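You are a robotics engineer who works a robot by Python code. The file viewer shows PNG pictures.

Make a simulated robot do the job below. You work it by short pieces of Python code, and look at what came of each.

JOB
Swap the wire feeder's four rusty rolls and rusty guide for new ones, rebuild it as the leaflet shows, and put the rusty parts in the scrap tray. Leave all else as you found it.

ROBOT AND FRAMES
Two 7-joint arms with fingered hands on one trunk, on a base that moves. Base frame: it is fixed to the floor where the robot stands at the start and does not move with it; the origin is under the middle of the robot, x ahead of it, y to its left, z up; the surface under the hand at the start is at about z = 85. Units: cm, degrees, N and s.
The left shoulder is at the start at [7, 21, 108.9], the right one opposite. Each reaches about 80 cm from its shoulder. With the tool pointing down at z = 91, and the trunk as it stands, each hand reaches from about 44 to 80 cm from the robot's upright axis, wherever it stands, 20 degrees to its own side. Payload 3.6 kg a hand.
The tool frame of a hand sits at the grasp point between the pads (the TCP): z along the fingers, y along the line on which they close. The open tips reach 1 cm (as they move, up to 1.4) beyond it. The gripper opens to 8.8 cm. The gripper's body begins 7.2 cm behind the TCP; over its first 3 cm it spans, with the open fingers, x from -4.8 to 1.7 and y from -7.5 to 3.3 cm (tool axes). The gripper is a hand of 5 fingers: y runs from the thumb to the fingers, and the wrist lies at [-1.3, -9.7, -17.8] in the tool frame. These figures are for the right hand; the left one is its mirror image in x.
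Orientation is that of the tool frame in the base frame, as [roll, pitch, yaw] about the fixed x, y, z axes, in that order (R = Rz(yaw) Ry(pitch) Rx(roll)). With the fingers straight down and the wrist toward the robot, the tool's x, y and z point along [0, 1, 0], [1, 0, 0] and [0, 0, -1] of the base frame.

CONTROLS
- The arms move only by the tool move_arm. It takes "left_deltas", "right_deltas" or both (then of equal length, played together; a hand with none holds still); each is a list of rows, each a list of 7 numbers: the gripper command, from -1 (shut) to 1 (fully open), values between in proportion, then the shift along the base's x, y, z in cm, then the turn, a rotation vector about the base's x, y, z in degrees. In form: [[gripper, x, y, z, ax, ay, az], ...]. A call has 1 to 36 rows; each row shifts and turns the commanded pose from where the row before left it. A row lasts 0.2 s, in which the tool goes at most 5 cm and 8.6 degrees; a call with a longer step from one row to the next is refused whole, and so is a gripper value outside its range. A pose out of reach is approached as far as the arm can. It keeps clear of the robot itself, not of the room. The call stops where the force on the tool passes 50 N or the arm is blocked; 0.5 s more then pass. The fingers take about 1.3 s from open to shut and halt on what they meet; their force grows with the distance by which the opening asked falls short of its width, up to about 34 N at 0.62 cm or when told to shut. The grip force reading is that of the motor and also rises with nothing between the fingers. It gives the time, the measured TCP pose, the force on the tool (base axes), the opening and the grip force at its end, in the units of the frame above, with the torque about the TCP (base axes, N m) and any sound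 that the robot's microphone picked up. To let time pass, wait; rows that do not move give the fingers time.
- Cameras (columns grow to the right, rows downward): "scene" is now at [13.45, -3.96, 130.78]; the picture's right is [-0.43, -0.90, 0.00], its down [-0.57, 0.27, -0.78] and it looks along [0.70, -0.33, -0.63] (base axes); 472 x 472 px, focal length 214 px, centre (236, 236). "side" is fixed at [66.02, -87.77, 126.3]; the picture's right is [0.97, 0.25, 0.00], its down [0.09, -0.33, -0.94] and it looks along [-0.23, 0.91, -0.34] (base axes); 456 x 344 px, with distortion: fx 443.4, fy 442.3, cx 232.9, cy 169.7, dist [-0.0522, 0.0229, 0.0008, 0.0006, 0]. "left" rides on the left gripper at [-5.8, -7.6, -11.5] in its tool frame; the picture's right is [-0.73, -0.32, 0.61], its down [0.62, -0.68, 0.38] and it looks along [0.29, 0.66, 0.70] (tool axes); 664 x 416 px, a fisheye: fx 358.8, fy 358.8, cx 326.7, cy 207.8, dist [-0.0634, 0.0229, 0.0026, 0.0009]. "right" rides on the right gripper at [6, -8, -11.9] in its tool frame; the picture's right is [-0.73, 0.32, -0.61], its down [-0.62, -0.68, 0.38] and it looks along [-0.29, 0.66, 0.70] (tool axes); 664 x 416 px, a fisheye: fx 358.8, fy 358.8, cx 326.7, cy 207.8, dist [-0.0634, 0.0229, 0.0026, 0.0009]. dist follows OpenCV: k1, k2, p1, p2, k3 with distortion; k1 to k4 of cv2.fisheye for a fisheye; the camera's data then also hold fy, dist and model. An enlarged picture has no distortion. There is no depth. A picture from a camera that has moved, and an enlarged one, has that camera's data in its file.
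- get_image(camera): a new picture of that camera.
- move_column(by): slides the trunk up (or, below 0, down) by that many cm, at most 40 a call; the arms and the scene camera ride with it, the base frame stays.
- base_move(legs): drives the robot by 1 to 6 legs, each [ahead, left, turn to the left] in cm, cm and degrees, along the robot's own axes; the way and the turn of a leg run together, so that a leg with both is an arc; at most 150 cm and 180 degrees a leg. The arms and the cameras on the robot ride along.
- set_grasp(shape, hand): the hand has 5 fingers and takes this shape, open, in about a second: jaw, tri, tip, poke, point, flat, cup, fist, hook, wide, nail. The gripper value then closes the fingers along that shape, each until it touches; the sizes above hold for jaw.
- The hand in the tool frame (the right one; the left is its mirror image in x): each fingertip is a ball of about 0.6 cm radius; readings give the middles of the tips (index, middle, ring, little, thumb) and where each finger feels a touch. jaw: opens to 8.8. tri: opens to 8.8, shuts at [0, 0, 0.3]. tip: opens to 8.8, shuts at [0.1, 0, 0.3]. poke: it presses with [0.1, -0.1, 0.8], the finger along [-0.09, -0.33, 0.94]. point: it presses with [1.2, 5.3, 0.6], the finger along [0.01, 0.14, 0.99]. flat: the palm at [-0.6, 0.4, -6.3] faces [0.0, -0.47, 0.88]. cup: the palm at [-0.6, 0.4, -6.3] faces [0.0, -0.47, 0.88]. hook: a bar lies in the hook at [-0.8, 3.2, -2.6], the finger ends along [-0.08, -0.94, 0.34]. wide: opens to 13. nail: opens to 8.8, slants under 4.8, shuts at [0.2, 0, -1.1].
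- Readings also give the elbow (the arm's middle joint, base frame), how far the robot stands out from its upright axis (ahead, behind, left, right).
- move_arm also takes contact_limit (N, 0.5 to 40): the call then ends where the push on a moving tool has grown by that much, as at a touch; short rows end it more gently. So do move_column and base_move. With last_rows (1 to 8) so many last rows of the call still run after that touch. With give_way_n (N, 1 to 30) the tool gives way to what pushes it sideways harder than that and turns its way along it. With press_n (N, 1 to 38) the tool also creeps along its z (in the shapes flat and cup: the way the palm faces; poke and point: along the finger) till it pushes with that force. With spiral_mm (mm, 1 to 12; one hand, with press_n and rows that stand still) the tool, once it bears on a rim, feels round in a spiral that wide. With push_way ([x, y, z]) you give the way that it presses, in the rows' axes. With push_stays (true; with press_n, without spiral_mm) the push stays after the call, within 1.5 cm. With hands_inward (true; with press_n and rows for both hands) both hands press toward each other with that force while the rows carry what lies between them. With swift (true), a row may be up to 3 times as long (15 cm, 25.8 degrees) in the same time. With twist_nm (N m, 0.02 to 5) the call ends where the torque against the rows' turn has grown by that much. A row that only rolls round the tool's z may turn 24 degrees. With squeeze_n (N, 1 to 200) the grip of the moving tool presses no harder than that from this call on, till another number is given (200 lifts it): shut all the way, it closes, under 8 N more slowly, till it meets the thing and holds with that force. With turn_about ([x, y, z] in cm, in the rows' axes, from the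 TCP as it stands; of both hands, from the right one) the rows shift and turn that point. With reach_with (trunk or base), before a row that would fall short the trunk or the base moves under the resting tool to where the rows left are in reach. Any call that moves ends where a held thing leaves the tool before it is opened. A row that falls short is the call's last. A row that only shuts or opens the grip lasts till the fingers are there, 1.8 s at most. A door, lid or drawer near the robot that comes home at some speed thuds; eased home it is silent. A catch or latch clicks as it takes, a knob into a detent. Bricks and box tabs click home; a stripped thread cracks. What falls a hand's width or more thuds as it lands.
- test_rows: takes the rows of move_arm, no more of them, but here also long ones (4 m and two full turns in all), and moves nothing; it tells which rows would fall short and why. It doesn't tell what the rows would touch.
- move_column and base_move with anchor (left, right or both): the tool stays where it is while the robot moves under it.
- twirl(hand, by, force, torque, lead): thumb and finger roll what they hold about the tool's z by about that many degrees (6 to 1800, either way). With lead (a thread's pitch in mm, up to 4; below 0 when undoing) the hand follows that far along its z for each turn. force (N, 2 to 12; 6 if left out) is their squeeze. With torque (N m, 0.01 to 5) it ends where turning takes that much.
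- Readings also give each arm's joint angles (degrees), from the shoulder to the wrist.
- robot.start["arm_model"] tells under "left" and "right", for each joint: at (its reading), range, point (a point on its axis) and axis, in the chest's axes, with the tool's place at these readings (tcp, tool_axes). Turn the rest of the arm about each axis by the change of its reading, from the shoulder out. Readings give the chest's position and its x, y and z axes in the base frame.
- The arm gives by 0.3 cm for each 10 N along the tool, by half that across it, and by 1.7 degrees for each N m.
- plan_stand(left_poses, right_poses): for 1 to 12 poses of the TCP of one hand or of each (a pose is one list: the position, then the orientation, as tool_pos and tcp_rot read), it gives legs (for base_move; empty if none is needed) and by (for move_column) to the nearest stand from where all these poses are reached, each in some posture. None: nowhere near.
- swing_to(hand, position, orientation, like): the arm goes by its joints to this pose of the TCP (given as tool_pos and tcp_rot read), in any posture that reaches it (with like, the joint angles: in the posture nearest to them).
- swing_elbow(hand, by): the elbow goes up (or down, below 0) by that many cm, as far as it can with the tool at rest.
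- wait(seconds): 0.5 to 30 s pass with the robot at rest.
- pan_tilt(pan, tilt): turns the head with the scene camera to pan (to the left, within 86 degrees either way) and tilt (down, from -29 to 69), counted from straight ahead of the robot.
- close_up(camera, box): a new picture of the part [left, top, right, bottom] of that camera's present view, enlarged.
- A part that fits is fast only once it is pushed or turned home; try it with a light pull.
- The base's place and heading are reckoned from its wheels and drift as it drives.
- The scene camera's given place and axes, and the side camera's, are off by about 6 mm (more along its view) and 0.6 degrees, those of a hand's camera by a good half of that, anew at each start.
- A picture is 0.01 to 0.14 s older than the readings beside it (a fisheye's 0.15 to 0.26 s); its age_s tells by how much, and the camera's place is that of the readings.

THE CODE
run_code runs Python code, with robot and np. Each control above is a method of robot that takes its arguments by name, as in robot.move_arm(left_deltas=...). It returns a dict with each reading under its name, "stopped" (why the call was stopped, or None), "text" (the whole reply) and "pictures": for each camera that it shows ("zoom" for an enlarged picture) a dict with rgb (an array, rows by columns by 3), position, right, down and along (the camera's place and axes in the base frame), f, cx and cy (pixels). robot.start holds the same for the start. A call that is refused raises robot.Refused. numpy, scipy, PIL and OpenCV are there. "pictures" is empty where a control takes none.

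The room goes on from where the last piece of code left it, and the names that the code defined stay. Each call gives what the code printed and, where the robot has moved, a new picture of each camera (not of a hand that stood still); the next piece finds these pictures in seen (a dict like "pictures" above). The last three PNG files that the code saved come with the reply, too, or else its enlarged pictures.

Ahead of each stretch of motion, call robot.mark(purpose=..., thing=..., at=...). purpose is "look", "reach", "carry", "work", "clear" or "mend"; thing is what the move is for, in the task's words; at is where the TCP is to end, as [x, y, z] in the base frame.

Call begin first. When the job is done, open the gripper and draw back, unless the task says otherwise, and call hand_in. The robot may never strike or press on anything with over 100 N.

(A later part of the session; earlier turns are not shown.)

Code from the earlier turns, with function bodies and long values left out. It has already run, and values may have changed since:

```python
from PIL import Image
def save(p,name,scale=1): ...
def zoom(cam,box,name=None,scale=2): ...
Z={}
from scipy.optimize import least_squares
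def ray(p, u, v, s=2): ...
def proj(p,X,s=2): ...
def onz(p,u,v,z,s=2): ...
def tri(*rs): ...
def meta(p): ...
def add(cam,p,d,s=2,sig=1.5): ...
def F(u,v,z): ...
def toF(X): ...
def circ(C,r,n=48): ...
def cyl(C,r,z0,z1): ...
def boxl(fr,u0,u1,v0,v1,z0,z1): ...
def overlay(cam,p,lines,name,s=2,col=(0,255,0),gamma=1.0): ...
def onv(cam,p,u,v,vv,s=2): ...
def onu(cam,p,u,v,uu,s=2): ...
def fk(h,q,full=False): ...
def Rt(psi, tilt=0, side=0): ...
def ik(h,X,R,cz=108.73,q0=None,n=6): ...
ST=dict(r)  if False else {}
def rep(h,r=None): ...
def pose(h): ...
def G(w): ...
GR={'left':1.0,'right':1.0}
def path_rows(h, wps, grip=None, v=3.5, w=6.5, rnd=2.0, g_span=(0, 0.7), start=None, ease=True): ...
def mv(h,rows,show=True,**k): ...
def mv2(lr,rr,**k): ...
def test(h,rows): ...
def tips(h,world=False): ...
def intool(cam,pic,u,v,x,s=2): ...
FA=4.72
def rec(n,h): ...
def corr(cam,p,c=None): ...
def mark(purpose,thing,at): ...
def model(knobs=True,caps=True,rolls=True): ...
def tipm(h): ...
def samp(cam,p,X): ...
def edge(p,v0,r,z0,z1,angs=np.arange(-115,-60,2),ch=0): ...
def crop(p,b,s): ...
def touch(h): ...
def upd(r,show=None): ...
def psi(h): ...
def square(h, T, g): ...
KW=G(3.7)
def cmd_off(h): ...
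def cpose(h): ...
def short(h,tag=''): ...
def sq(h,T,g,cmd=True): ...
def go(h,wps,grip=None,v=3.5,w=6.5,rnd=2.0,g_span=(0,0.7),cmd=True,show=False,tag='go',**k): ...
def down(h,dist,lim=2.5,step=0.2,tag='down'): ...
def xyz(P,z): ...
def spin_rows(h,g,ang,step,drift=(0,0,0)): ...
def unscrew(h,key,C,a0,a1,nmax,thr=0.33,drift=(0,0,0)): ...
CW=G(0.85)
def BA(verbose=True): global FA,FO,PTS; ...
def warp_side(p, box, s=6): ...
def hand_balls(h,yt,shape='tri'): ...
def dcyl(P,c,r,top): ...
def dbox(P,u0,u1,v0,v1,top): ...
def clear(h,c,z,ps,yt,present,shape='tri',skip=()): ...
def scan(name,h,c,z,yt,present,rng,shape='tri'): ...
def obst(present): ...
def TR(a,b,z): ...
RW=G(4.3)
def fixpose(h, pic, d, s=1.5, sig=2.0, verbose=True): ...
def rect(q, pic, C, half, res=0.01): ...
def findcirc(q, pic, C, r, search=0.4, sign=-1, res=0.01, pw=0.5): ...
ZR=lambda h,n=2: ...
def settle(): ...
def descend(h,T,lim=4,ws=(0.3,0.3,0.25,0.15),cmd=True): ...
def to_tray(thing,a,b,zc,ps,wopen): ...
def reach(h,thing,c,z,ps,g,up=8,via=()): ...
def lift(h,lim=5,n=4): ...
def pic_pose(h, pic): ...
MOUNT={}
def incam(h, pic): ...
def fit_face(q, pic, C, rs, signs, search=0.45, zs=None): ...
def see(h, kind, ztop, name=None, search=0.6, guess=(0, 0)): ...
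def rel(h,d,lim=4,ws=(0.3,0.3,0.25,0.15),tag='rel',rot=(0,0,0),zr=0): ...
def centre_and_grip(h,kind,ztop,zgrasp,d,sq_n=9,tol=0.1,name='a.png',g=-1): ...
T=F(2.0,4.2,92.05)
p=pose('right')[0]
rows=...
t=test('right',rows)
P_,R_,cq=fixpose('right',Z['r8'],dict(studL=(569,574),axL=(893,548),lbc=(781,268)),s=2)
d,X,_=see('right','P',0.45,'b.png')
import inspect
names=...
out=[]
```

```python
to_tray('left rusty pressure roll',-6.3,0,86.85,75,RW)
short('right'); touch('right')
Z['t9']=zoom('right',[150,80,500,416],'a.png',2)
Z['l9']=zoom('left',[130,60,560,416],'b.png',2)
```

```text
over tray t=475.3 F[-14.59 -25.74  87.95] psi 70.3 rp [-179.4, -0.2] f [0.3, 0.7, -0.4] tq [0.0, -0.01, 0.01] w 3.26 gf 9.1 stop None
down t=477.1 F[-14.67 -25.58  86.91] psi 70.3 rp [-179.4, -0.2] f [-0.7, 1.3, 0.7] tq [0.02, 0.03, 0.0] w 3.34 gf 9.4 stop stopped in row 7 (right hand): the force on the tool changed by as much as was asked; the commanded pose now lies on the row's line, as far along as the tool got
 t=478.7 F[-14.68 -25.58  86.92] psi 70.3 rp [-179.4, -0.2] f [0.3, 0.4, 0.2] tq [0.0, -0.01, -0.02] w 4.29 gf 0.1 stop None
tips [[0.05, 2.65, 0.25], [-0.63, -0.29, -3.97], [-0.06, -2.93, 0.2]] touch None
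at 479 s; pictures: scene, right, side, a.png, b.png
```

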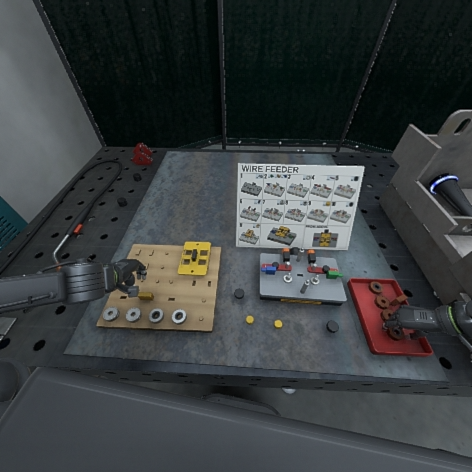

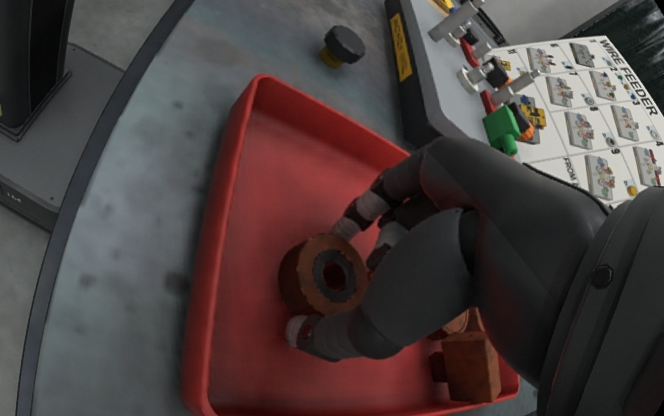

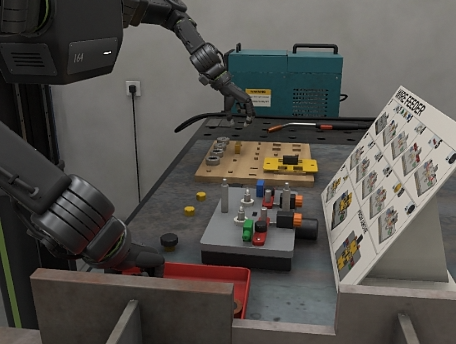

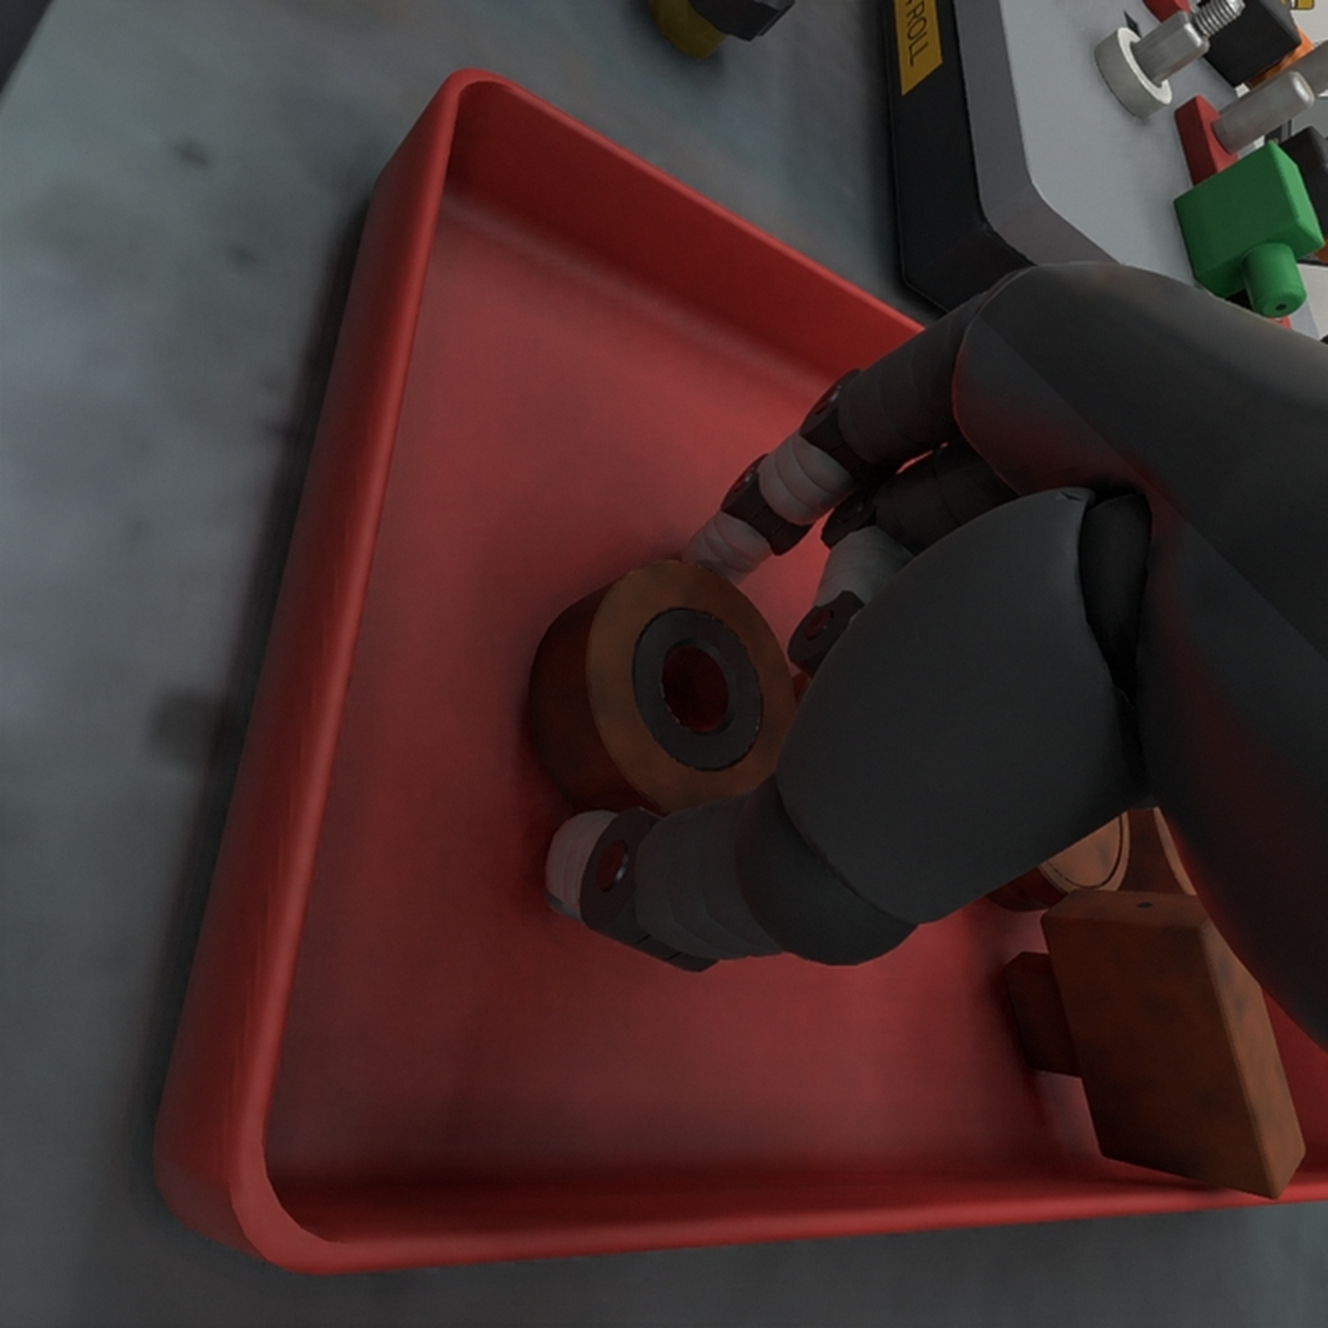

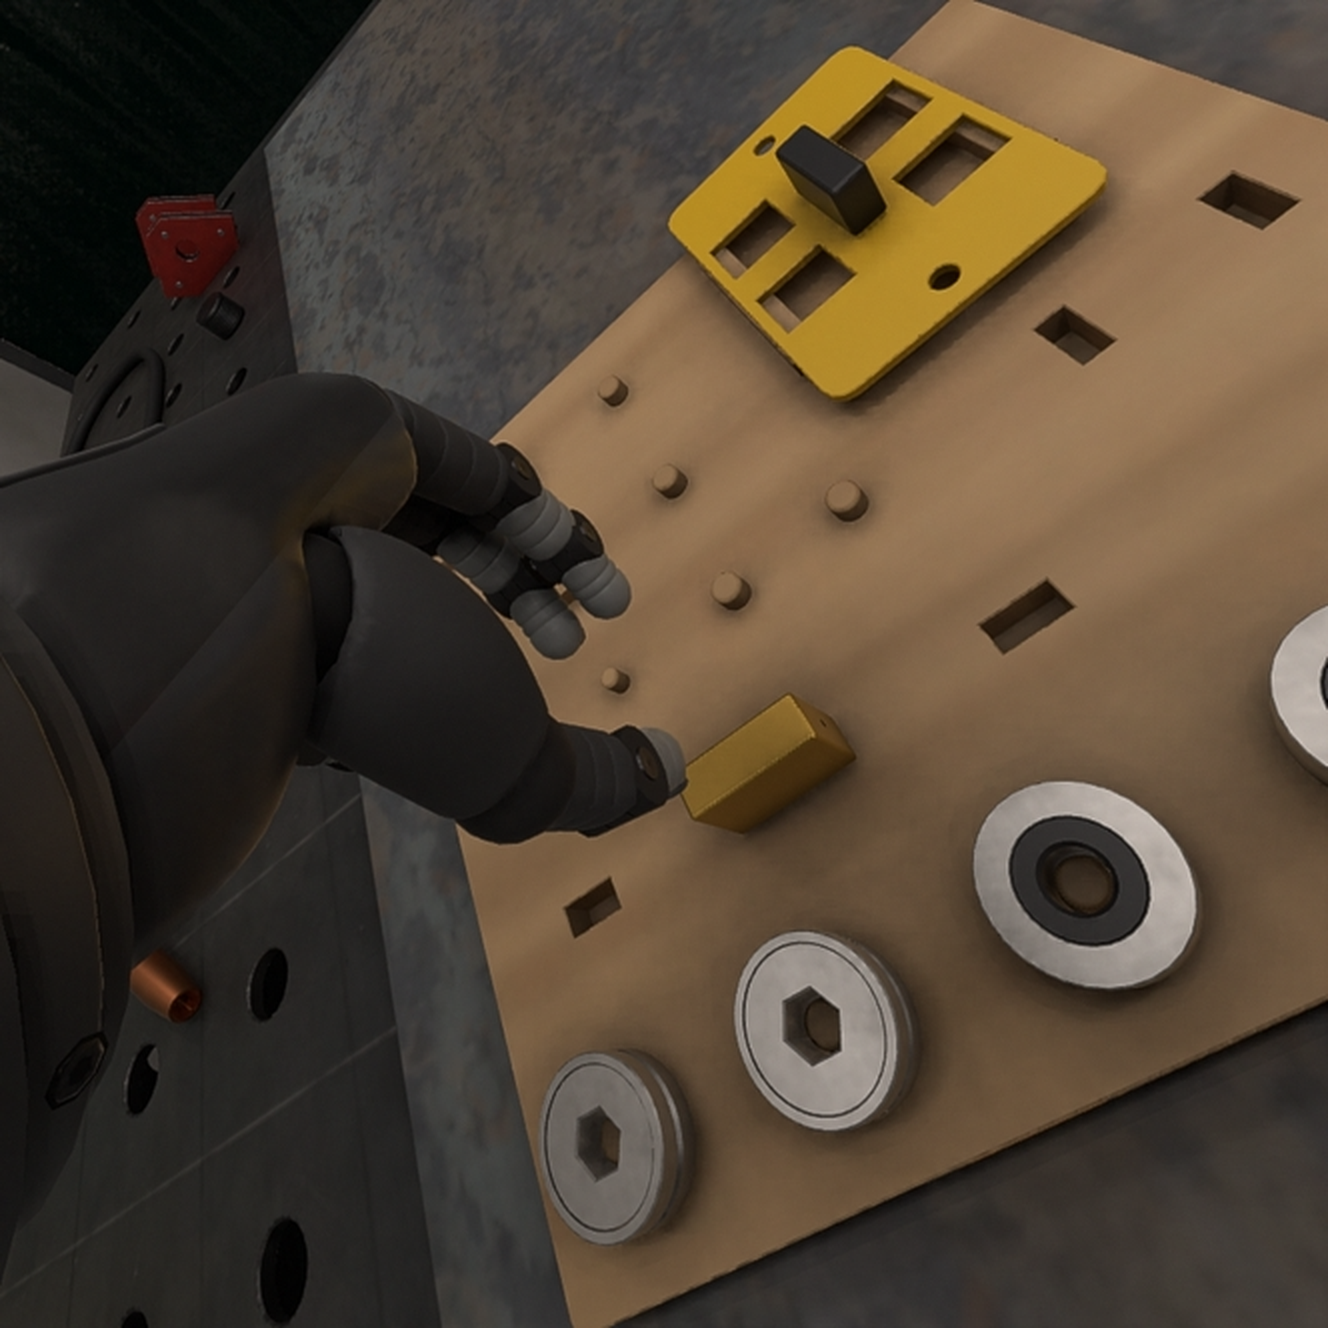

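```python
pg=zoom('left',[320,250,440,370],'a.png',2); Z['gN0']=pg
print(pose('left'),cpose('left')[0],psi('left')); touch('left')
```

```text
(array([37.  , 33.1 , 95.98]), Rotation.from_matrix(array([[-0.14,  0.99,  0.01],
                            [ 0.99,  0.14, -0.  ],
                            [-0.  ,  0.01, -1.  ]]))) [37.09 33.11 96.02] 7.9010472049943745
tips [[-0.73, 1.9, 0.36], [0.76, 1.9, 0.3], [-0.13, -2.01, 0.33]] touch None
at 479 s; pictures: scene, side, a.png
```

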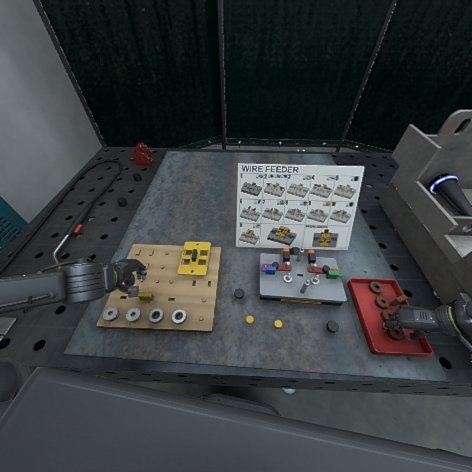

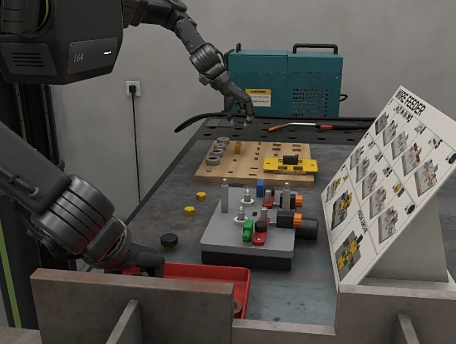

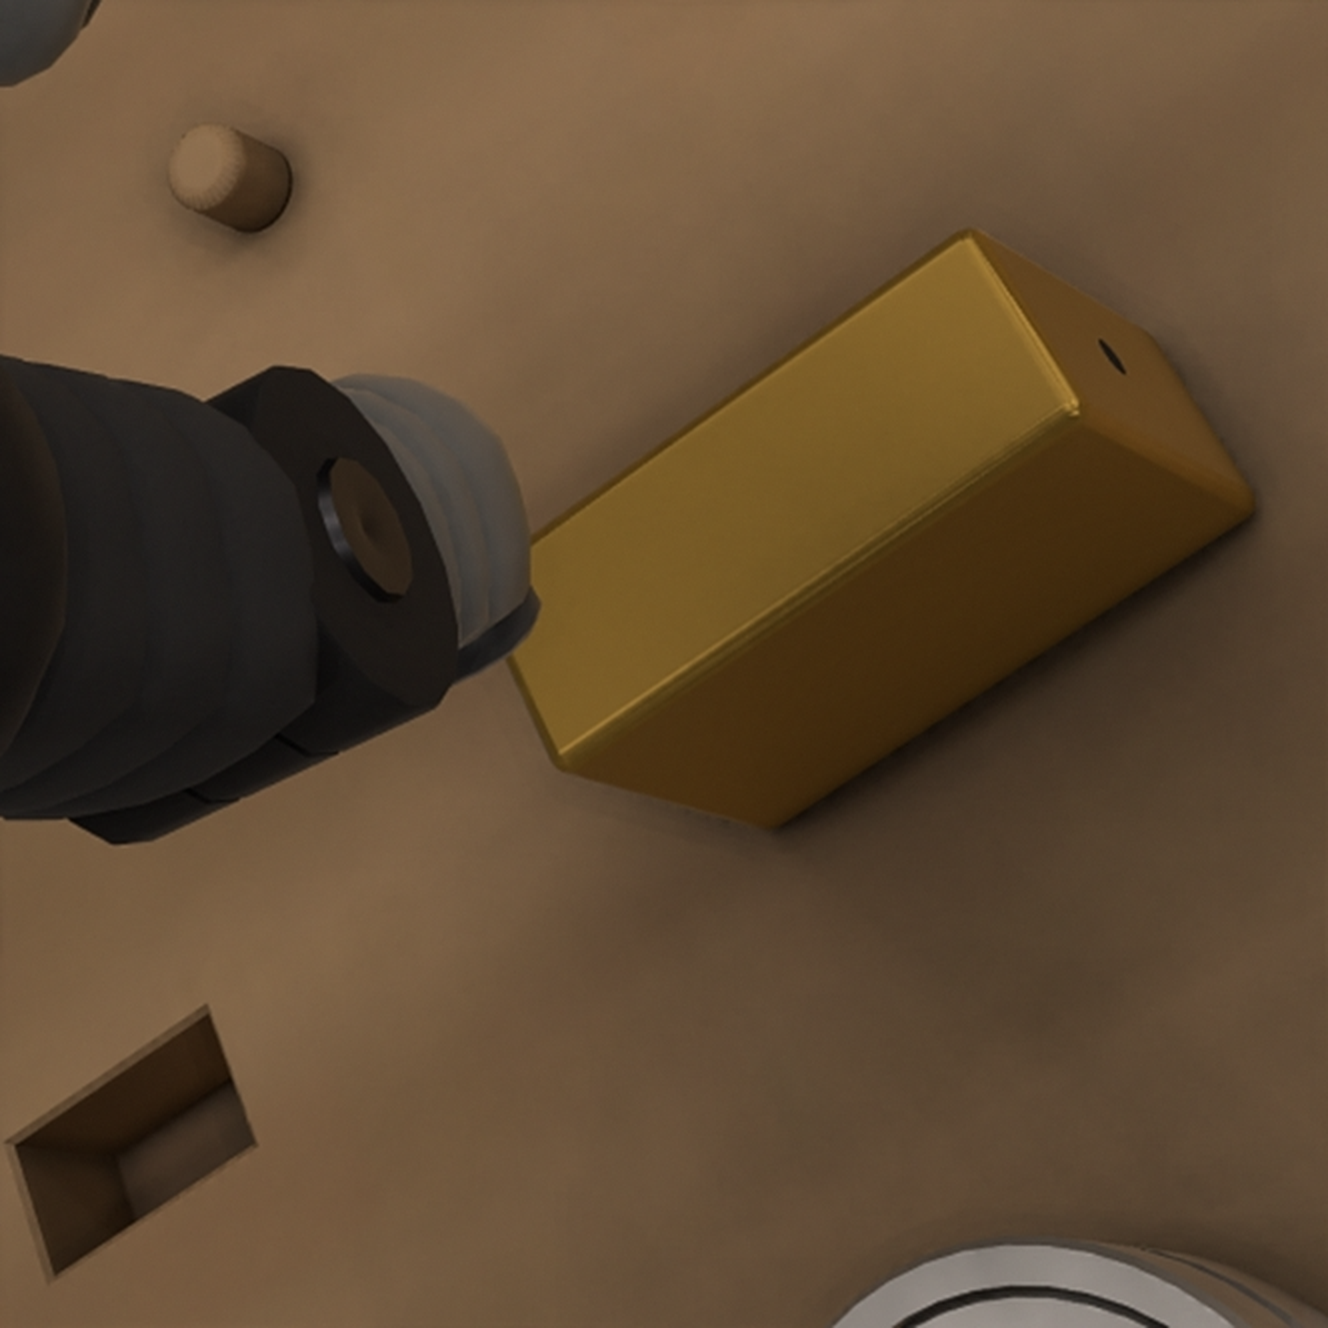

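```python
q=corr('left',pg)
def gfit(q,pts,x0,s=2,dims=(1.3,4.0,2.75),free=False):
    # pts: list of ((sa,sb,top),(u,v))
    def P(e):
        a=np.radians(e[3]); d=e[4:7] if free else dims
        return np.array([[e[0]+sa*d[0]/2*np.cos(a)-sb*d[1]/2*np.sin(a),e[1]+sa*d[0]/2*np.sin(a)+sb*d[1]/2*np.cos(a),e[2]-(0 if t else d[2])] for (sa,sb,t),_ in pts])
    uv=np.array([p[1] for p in pts],float)
    r=least_squares(lambda e:np.concatenate([(proj(q,P(e),s)-uv).ravel(),[(e[2]-x0[2])*40]]),list(x0)+(list(dims) if free else []))
    return r.x,r.fun
pts=[((1,-1,1),(971,228)),((-1,-1,1),(1082,413)),((-1,1,1),(558,770)),((-1,-1,0),(1258,510)),((-1,1,0),(778,832))]
print(gfit(q,pts,[36.8,33.25,89.9,7.7])); print(gfit(q,pts,[36.8,33.25,89.9,7.7],free=True))
Z['D1z']=zoom('left',[285,340,385,416]); Z['D2z']=zoom('left',[350,330,450,416])
for k,C,nm in(('l9',[30.2,40.7,88.75],'a.png'),('l9',[31.05,34.2,88.75],'b.png')):
    pic=Z[k]; im=rect(corr('left',pic),pic,C,2.4,0.005); Image.fromarray(im).save(nm)
save(Z['D2z'],'c.png',1)
```

```text
(array([36.84, 33.41, 89.73,  7.74]), array([ 2.89,  1.53,  3.54, -3.42, -1.52,  3.99,  3.06, -4.51, -9.99,  1.95, -6.86]))
(array([36.78, 33.34, 89.9 ,  7.6 ,  1.31,  3.9 ,  2.79]), array([-2.1 ,  1.3 , -0.44, -0.65,  1.83, -0.14,  3.09,  0.  , -2.41, -0.53, -0.  ]))
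at 479 s; pictures: a.png, b.png, c.png
```

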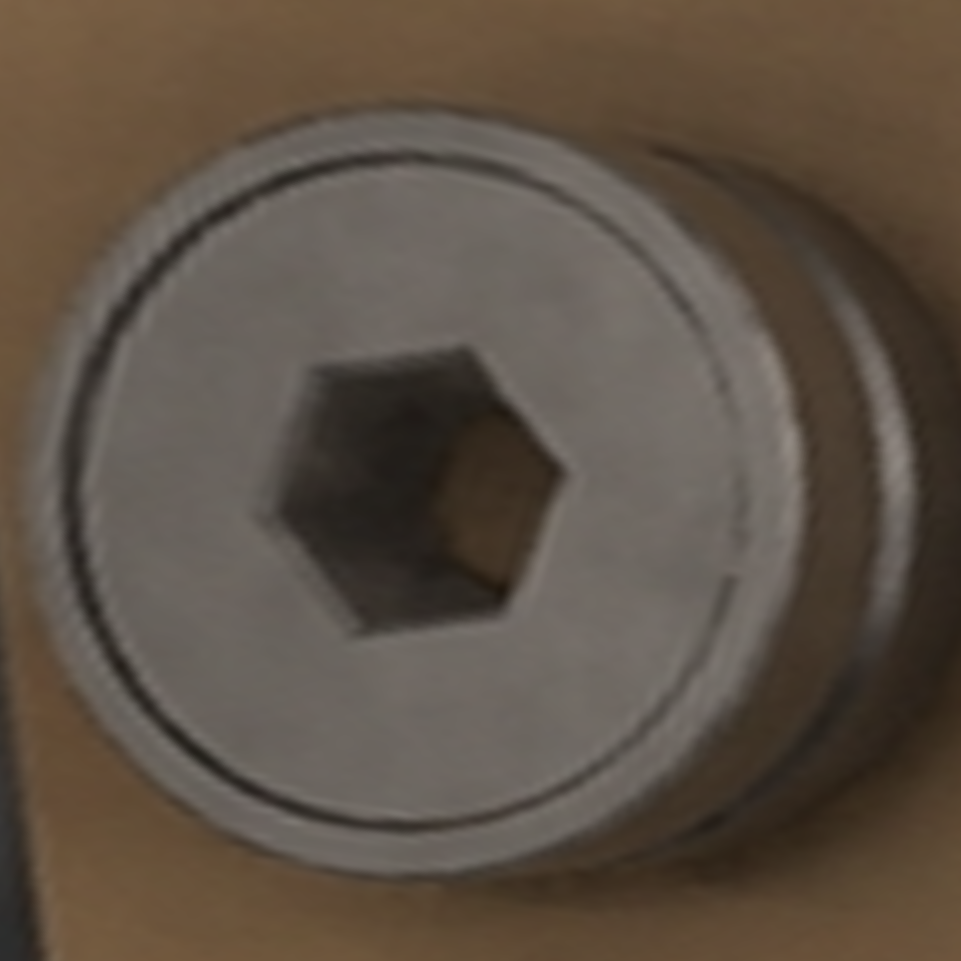

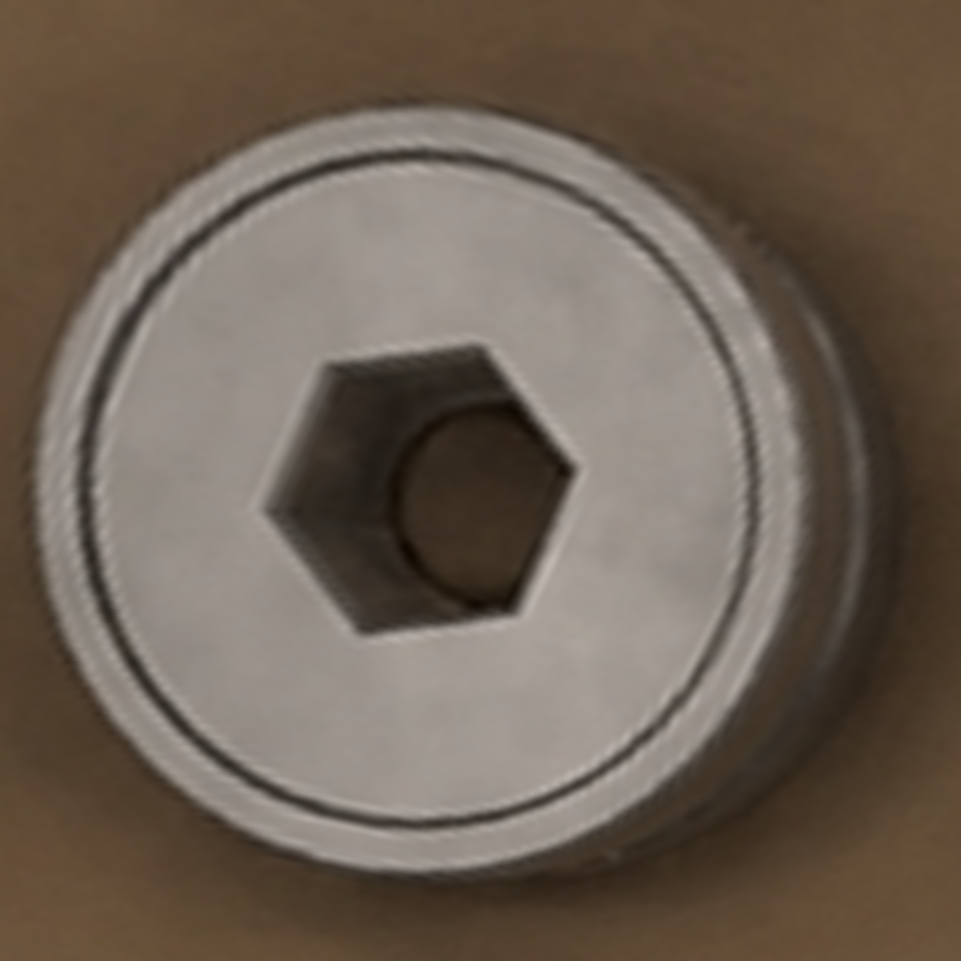

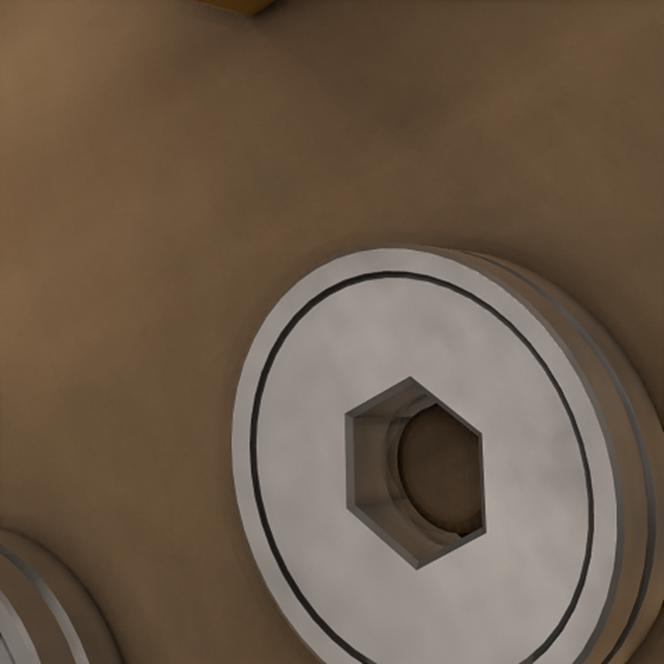

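```python
for k in ['hexL','hexR','r8','G0','PR1','DL0','s8']:
    print(k,Z[k]['rgb'].shape,np.round(Z[k]['position'],1),round(Z[k]['f']))
save(Z['hexL'],'a.png',1.5); save(Z['hexR'],'b.png',1.5); save(Z['r8'],'c.png',2)
scan('G','left',(0,0),92.3,1.25,[],range(-30,31,10)); scan('G','left',(0,0),92.3,1.7,[],range(-30,31,10))
```

```text
hexL (664, 664, 3) [ 44.1  -5.6 104.9] 2218
hexR (664, 664, 3) [ 45.  -21.5 105.4] 2294
r8 (664, 664, 3) [ 43.7 -11.6 106.2] 705
G0 (664, 664, 3) [ 43.   -7.7 104.2] 794
PR1 (664, 664, 3) [ 44.2 -19.8 106.9] 794
DL0 (664, 664, 3) [ 44.1 -17.2 104. ] 794
s8 (472, 472, 3) [ 13.5   1.5 148.5] 1010
G tri -30:0.85 postL | -20:0.80 postL | -10:0.73 postL | 0:0.95 postL | 10:1.29 postL | 20:1.16 axleL | 30:0.70 axleL
G tri -30:0.85 postL | -20:0.65 postL | -10:0.55 postL | 0:0.78 postL | 10:1.07 postL | 20:1.09 postL | 30:0.60 axleL
at 479 s; pictures: a.png, b.png, c.png
```

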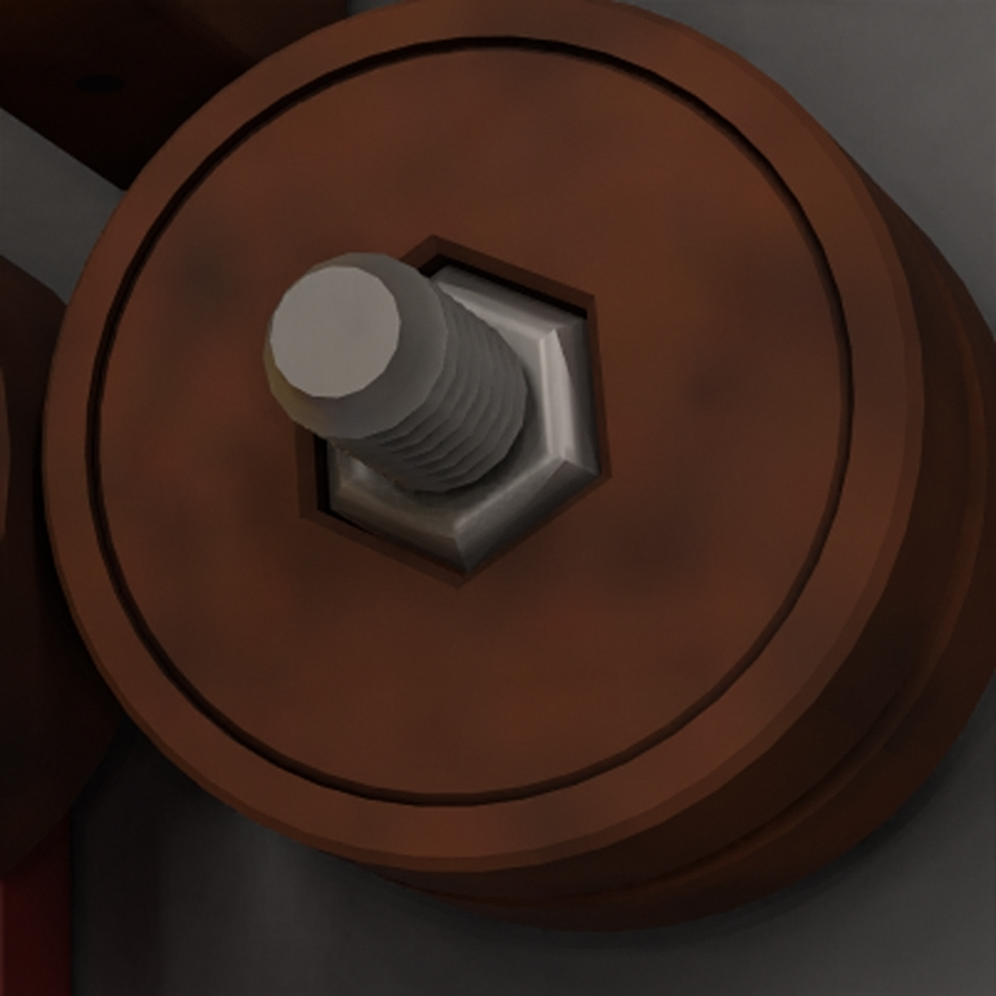

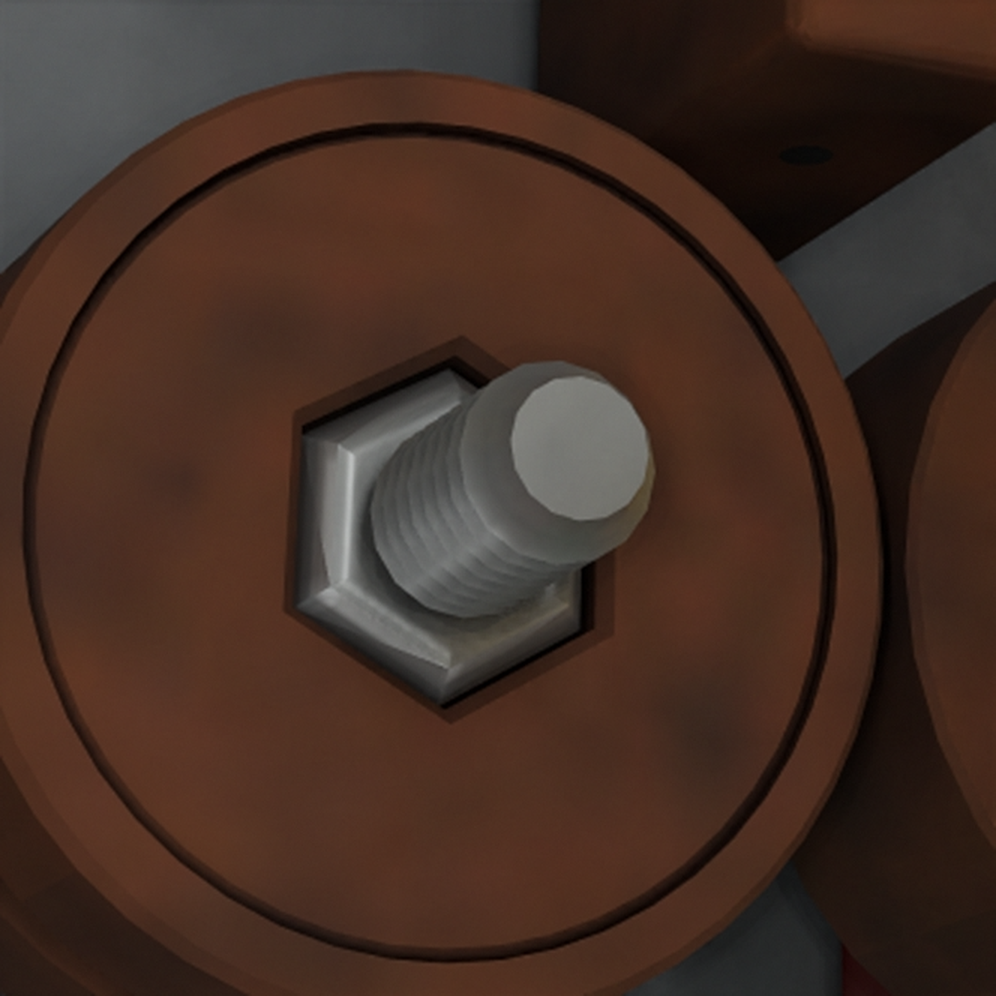

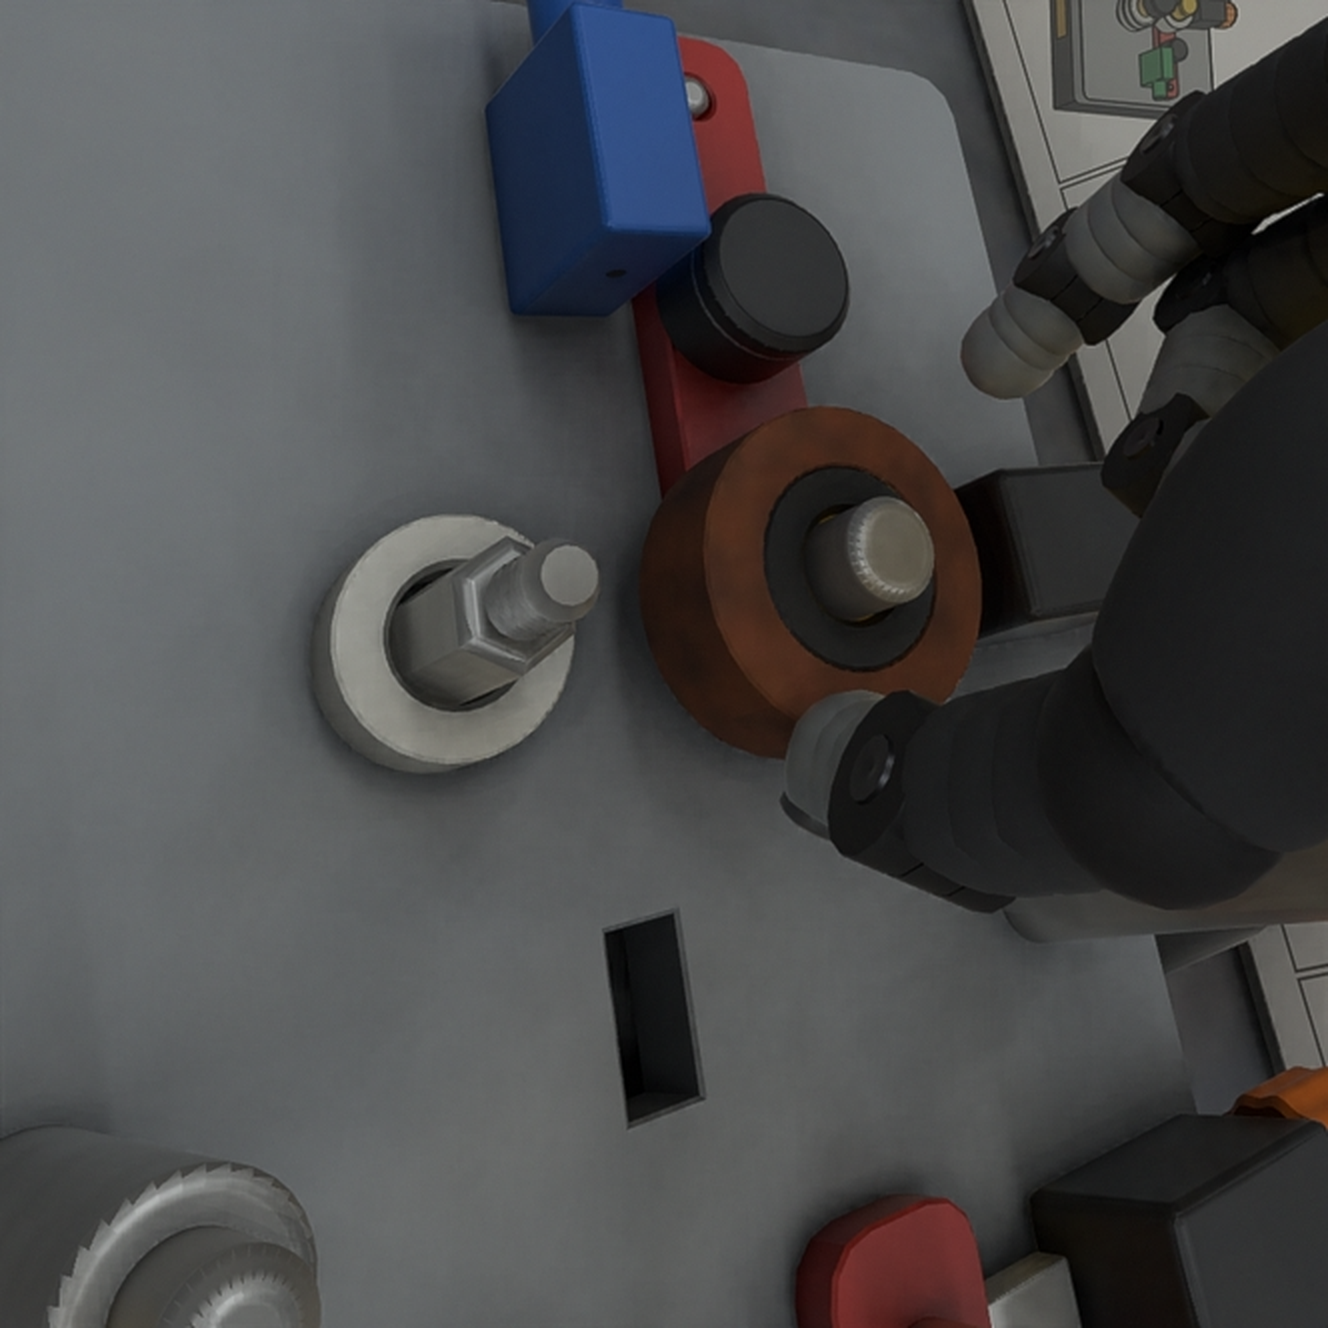

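```python
def hexang(pts):
    P=np.array(pts)[:,:2]; n=len(P); out=[]
    for i in range(n-1):
        d=P[i+1]-P[i]; out.append(((np.degrees(np.arctan2(d[1],d[0]))+90+30)%60)-30)
    return np.round(out,1),np.round([np.linalg.norm(P[i+1]-P[i]) for i in range(n-1)],2)
q=corr('left',Z['hexL']); P=[toF(onz(q,u,v,92.45,1.5)) for u,v in[(433,235),(595,296),(611,476),(459,588),(302,516)]]; print('L flats',hexang(P))
q=corr('right',Z['hexR']); P=[toF(onz(q,u,v,92.45,1.5)) for u,v in[(462,336),(294,411),(284,610),(450,724),(612,636)]]; print('R flats',hexang(P))
q=corr('right',Z['r8']); P=[toF(onz(q,u,v,92.35,2)) for u,v in[(510,538),(455,571),(460,642),(522,676),(575,635)]]; print('L now',hexang(P))
# view from a waiting pose of the right hand
for P0,ps in(((35,-35,98),40),((35,-35,98),30),((36,-34,98),25)):
    R=Rt(ps); c=dict(seen['right']); c['position']=np.array(P0)+R.apply(MOUNT['right'][0]); M=R.as_matrix()@MOUNT['right'][1]
    c['right'],c['down'],c['along']=M.T
    print(P0,ps,proj(c,[F(0,0,91),F(-2,4.2,92),F(2,-4.2,92)],1).round(),c['position'])
p=pose('right')[0]
rr=path_rows('right',[(xyz(p,94),None),((35,-35,98),Rt(35))],start=cpose('right'),v=3)
print(robot.test_rows(right_deltas=rr)['text'][:600])
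```

```text
L flats (array([0.8, 0.5, 1.1, 0.9]), array([0.78, 0.77, 0.77, 0.77]))
R flats (array([0.4, 0.8, 0.1, 0.5]), array([0.77, 0.77, 0.77, 0.76]))
L now (array([-4.6, -1.7, -4.9, -1.5]), array([0.65, 0.68, 0.69, 0.68]))
(35, -35, 98) 40 [[322.  53.]
 [299.  18.]
 [356.  78.]] [ 25.01 -35.59 109.91]
(35, -35, 98) 30 [[285.  30.]
 [258.  -3.]
 [323.  52.]] [ 25.06 -33.85 109.91]
(36, -34, 98) 25 [[263.  27.]
 [233.  -6.]
 [304.  48.]] [ 26.2  -31.99 109.91]
every row is in reach
right fingertips at the last pose, as now bent (base frame): [[37.2, -33.5, 97.7], [35.1, -35.8, 102.0], [35.7, -37.1, 102.7], [36.2, -37.9, 103.4], [32.6, -36.7, 97.8]]
at 479 s; pictures: scene, side
```

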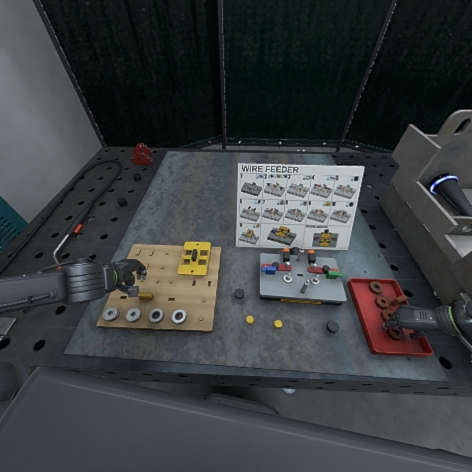

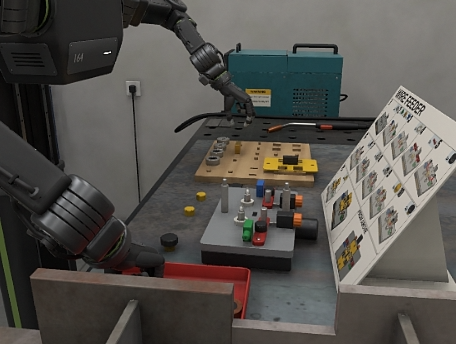

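```python
for z in (92.3,92.7):
  for yt in (2.4,2.75):
    print('z',z,'yt',yt)
    scan('DL','left',(-2,4.2),z,yt,['G'],range(-115,-84,5))
    scan('DR','left',(-2,-4.2),z,yt,['G','DL'],range(-115,-84,5))
    scan('PL','left',(2,4.2),z,yt,['G','DL','DR'],range(-90,-40,6))
    scan('PR','left',(2,-4.2),z,yt,['G','DL','DR','PL'],list(range(-135,-90,6))+[-70,-60,-50])
    scan('PR r','right',(2,-4.2),z,yt,['G','DL','DR','PL'],range(48,91,6))
```

```text
z 92.3 yt 2.4
DL tri -115:0.42 endL | -110:0.37 endL | -105:0.40 endL | -100:0.40 G | -95:0.13 G | -90:-0.17 G | -85:-0.46 G
DR tri -115:-0.50 G | -110:-0.28 G | -105:-0.05 G | -100:0.19 G | -95:0.17 endR | -90:-0.09 endR | -85:-0.25 endR
PL tri -90:-0.40 bcapL | -84:-0.38 bcapL | -78:-0.29 bcapL | -72:-0.14 bcapL | -66:0.07 bcapL | -60:0.14 postL | -54:0.03 tensL | -48:-0.23 tensL | -42:-0.45 tensL
PR tri -135:-0.57 DR | -129:-0.28 DR | -123:-0.42 bcapR | -117:-0.55 bcapR | -111:-0.66 bcapR | -105:-0.67 bcapR | -99:-0.59 bcapR | -93:-0.55 bcapR | -70:-0.57 bcapR | -60:-0.68 G | -50:-0.59 G
PR r tri 48:-0.23 tensR | 54:0.03 tensR | 60:0.14 postL | 66:0.07 bcapR | 72:-0.14 bcapR | 78:-0.29 bcapR | 84:-0.38 bcapR | 90:-0.40 bcapR
z 92.3 yt 2.75
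DL tri -115:0.18 endL | -110:0.10 endL | -105:0.14 endL | -100:0.28 endL | -95:0.16 G | -90:-0.17 G | -85:-0.49 G
DR tri -115:-0.64 G | -110:-0.39 G | -105:-0.14 G | -100:0.13 G | -95:0.13 endR | -90:-0.19 endR | -85:-0.45 endR
PL tri -90:-0.67 bcapL | -84:-0.62 bcapL | -78:-0.47 bcapL | -72:-0.31 bcapL | -66:-0.07 bcapL | -60:0.00 postL | -54:0.05 postL | -48:-0.07 tensL | -42:-0.33 tensL
PR tri -135:-0.56 DR | -129:-0.30 endR | -123:-0.46 endR | -117:-0.65 bcapR | -111:-0.70 bcapR | -105:-0.74 bcapR | -99:-0.66 bcapR | -93:-0.65 bcapR | -70:-0.69 bcapR | -60:-0.76 G | -50:-0.69 G
PR r tri 48:-0.07 tensR | 54:0.05 postL | 60:0.00 postL | 66:-0.07 bcapR | 72:-0.31 bcapR | 78:-0.47 bcapR | 84:-0.62 bcapR | 90:-0.67 bcapR
z 92.7 yt 2.4
DL tri -115:0.61 postR | -110:0.58 endL | -105:0.60 endL | -100:0.40 G | -95:0.15 G | -90:-0.13 G | -85:-0.39 G
DR tri -115:-0.38 G | -110:-0.18 G | -105:0.03 G | -100:0.25 G | -95:0.19 endR | -90:-0.03 endR | -85:-0.15 endR
PL tri -90:-0.21 bcapL | -84:-0.18 bcapL | -78:-0.10 bcapL | -72:0.03 bcapL | -66:0.21 bcapL | -60:0.14 postL | -54:0.03 tensL | -48:-0.23 tensL | -42:-0.45 tensL
PR tri -135:-0.46 DR | -129:-0.23 DR | -123:-0.17 bcapR | -117:-0.26 bcapR | -111:-0.31 bcapR | -105:-0.31 bcapR | -99:-0.26 bcapR | -93:-0.22 bcapR | -70:-0.34 bcapR | -60:-0.56 G | -50:-0.42 G
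PR r tri 48:-0.23 tensR | 54:0.03 tensR | 60:0.14 postL | 66:0.21 bcapR | 72:0.03 bcapR | 78:-0.10 bcapR | 84:-0.18 bcapR | 90:-0.21 bcapR
z 92.7 yt 2.75
DL tri -115:0.37 endL | -110:0.31 endL | -105:0.34 endL | -100:0.46 G | -95:0.18 G | -90:-0.12 G | -85:-0.40 G
DR tri -115:-0.52 G | -110:-0.29 G | -105:-0.05 G | -100:0.19 G | -95:0.16 endR | -90:-0.13 endR | -85:-0.35 endR
PL tri -90:-0.34 bcapL | -84:-0.34 bcapL | -78:-0.30 bcapL | -72:-0.17 bcapL | -66:0.05 bcapL | -60:0.00 postL | -54:0.05 postL | -48:-0.07 tensL | -42:-0.33 tensL
PR tri -135:-0.50 DR | -129:-0.23 endR | -123:-0.36 endR | -117:-0.38 bcapR | -111:-0.38 bcapR | -105:-0.38 bcapR | -99:-0.38 bcapR | -93:-0.35 bcapR | -70:-0.43 bcapR | -60:-0.65 G | -50:-0.58 G
PR r tri 48:-0.07 tensR | 54:0.05 postL | 60:0.00 postL | 66:0.05 bcapR | 72:-0.17 bcapR | 78:-0.30 bcapR | 84:-0.34 bcapR | 90:-0.34 bcapR
at 479 s; pictures: none, as the robot has not moved
```

```python
p=pose('right')[0]
mark('clear','left rusty pressure roll',(35.5,-35,98))
go('right',[(xyz(p,93.5),None),((35.5,-35,98),Rt(55))],v=3,rnd=2)
T=np.array([36.8,33.35,89.45]); mark('reach','new brass guide',T)
go('left',[(xyz(T,93),Rt(7.7)),(T+[0,0,1.2],None)],v=2,rnd=1)
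descend('left',T); assert not ST['stopped']
settle(); short('left'); touch('left')
Z['gN1']=zoom('left',[250,170,450,370],'a.png',2)
```

```text
go t=480.9 F[-17.7  -20.52  98.2 ] psi 50.5 rp [-179.7, -0.2] f [-0.5, 0.1, 0.7] tq [0.01, -0.04, 0.02] w 4.29 gf 0.1 stop None
go t=482.9 F[-10.57  47.25  90.62] psi 2.4 rp [-179.9, 0.2] f [-0.5, 0.0, 0.2] tq [0.01, -0.02, -0.01] w 2.75 gf 0.0 stop None
descend t=484.1 F[-10.66  47.45  89.49] psi 2.4 rp [-179.9, 0.2] f [-0.3, 0.0, 0.0] tq [0.02, -0.01, 0.03] w 2.75 gf 0.1 stop None
 t=484.6 F[-10.68  47.44  89.48] psi 2.4 rp [-179.9, 0.2] f [-0.7, 0.3, 0.1] tq [-0.04, -0.01, -0.02] w 2.75 gf 0.0 stop None
tips [[-0.73, 1.9, 0.36], [0.76, 1.9, 0.3], [-0.13, -2.01, 0.33]] touch None
at 485 s; pictures: scene, right, left, side, a.png
```

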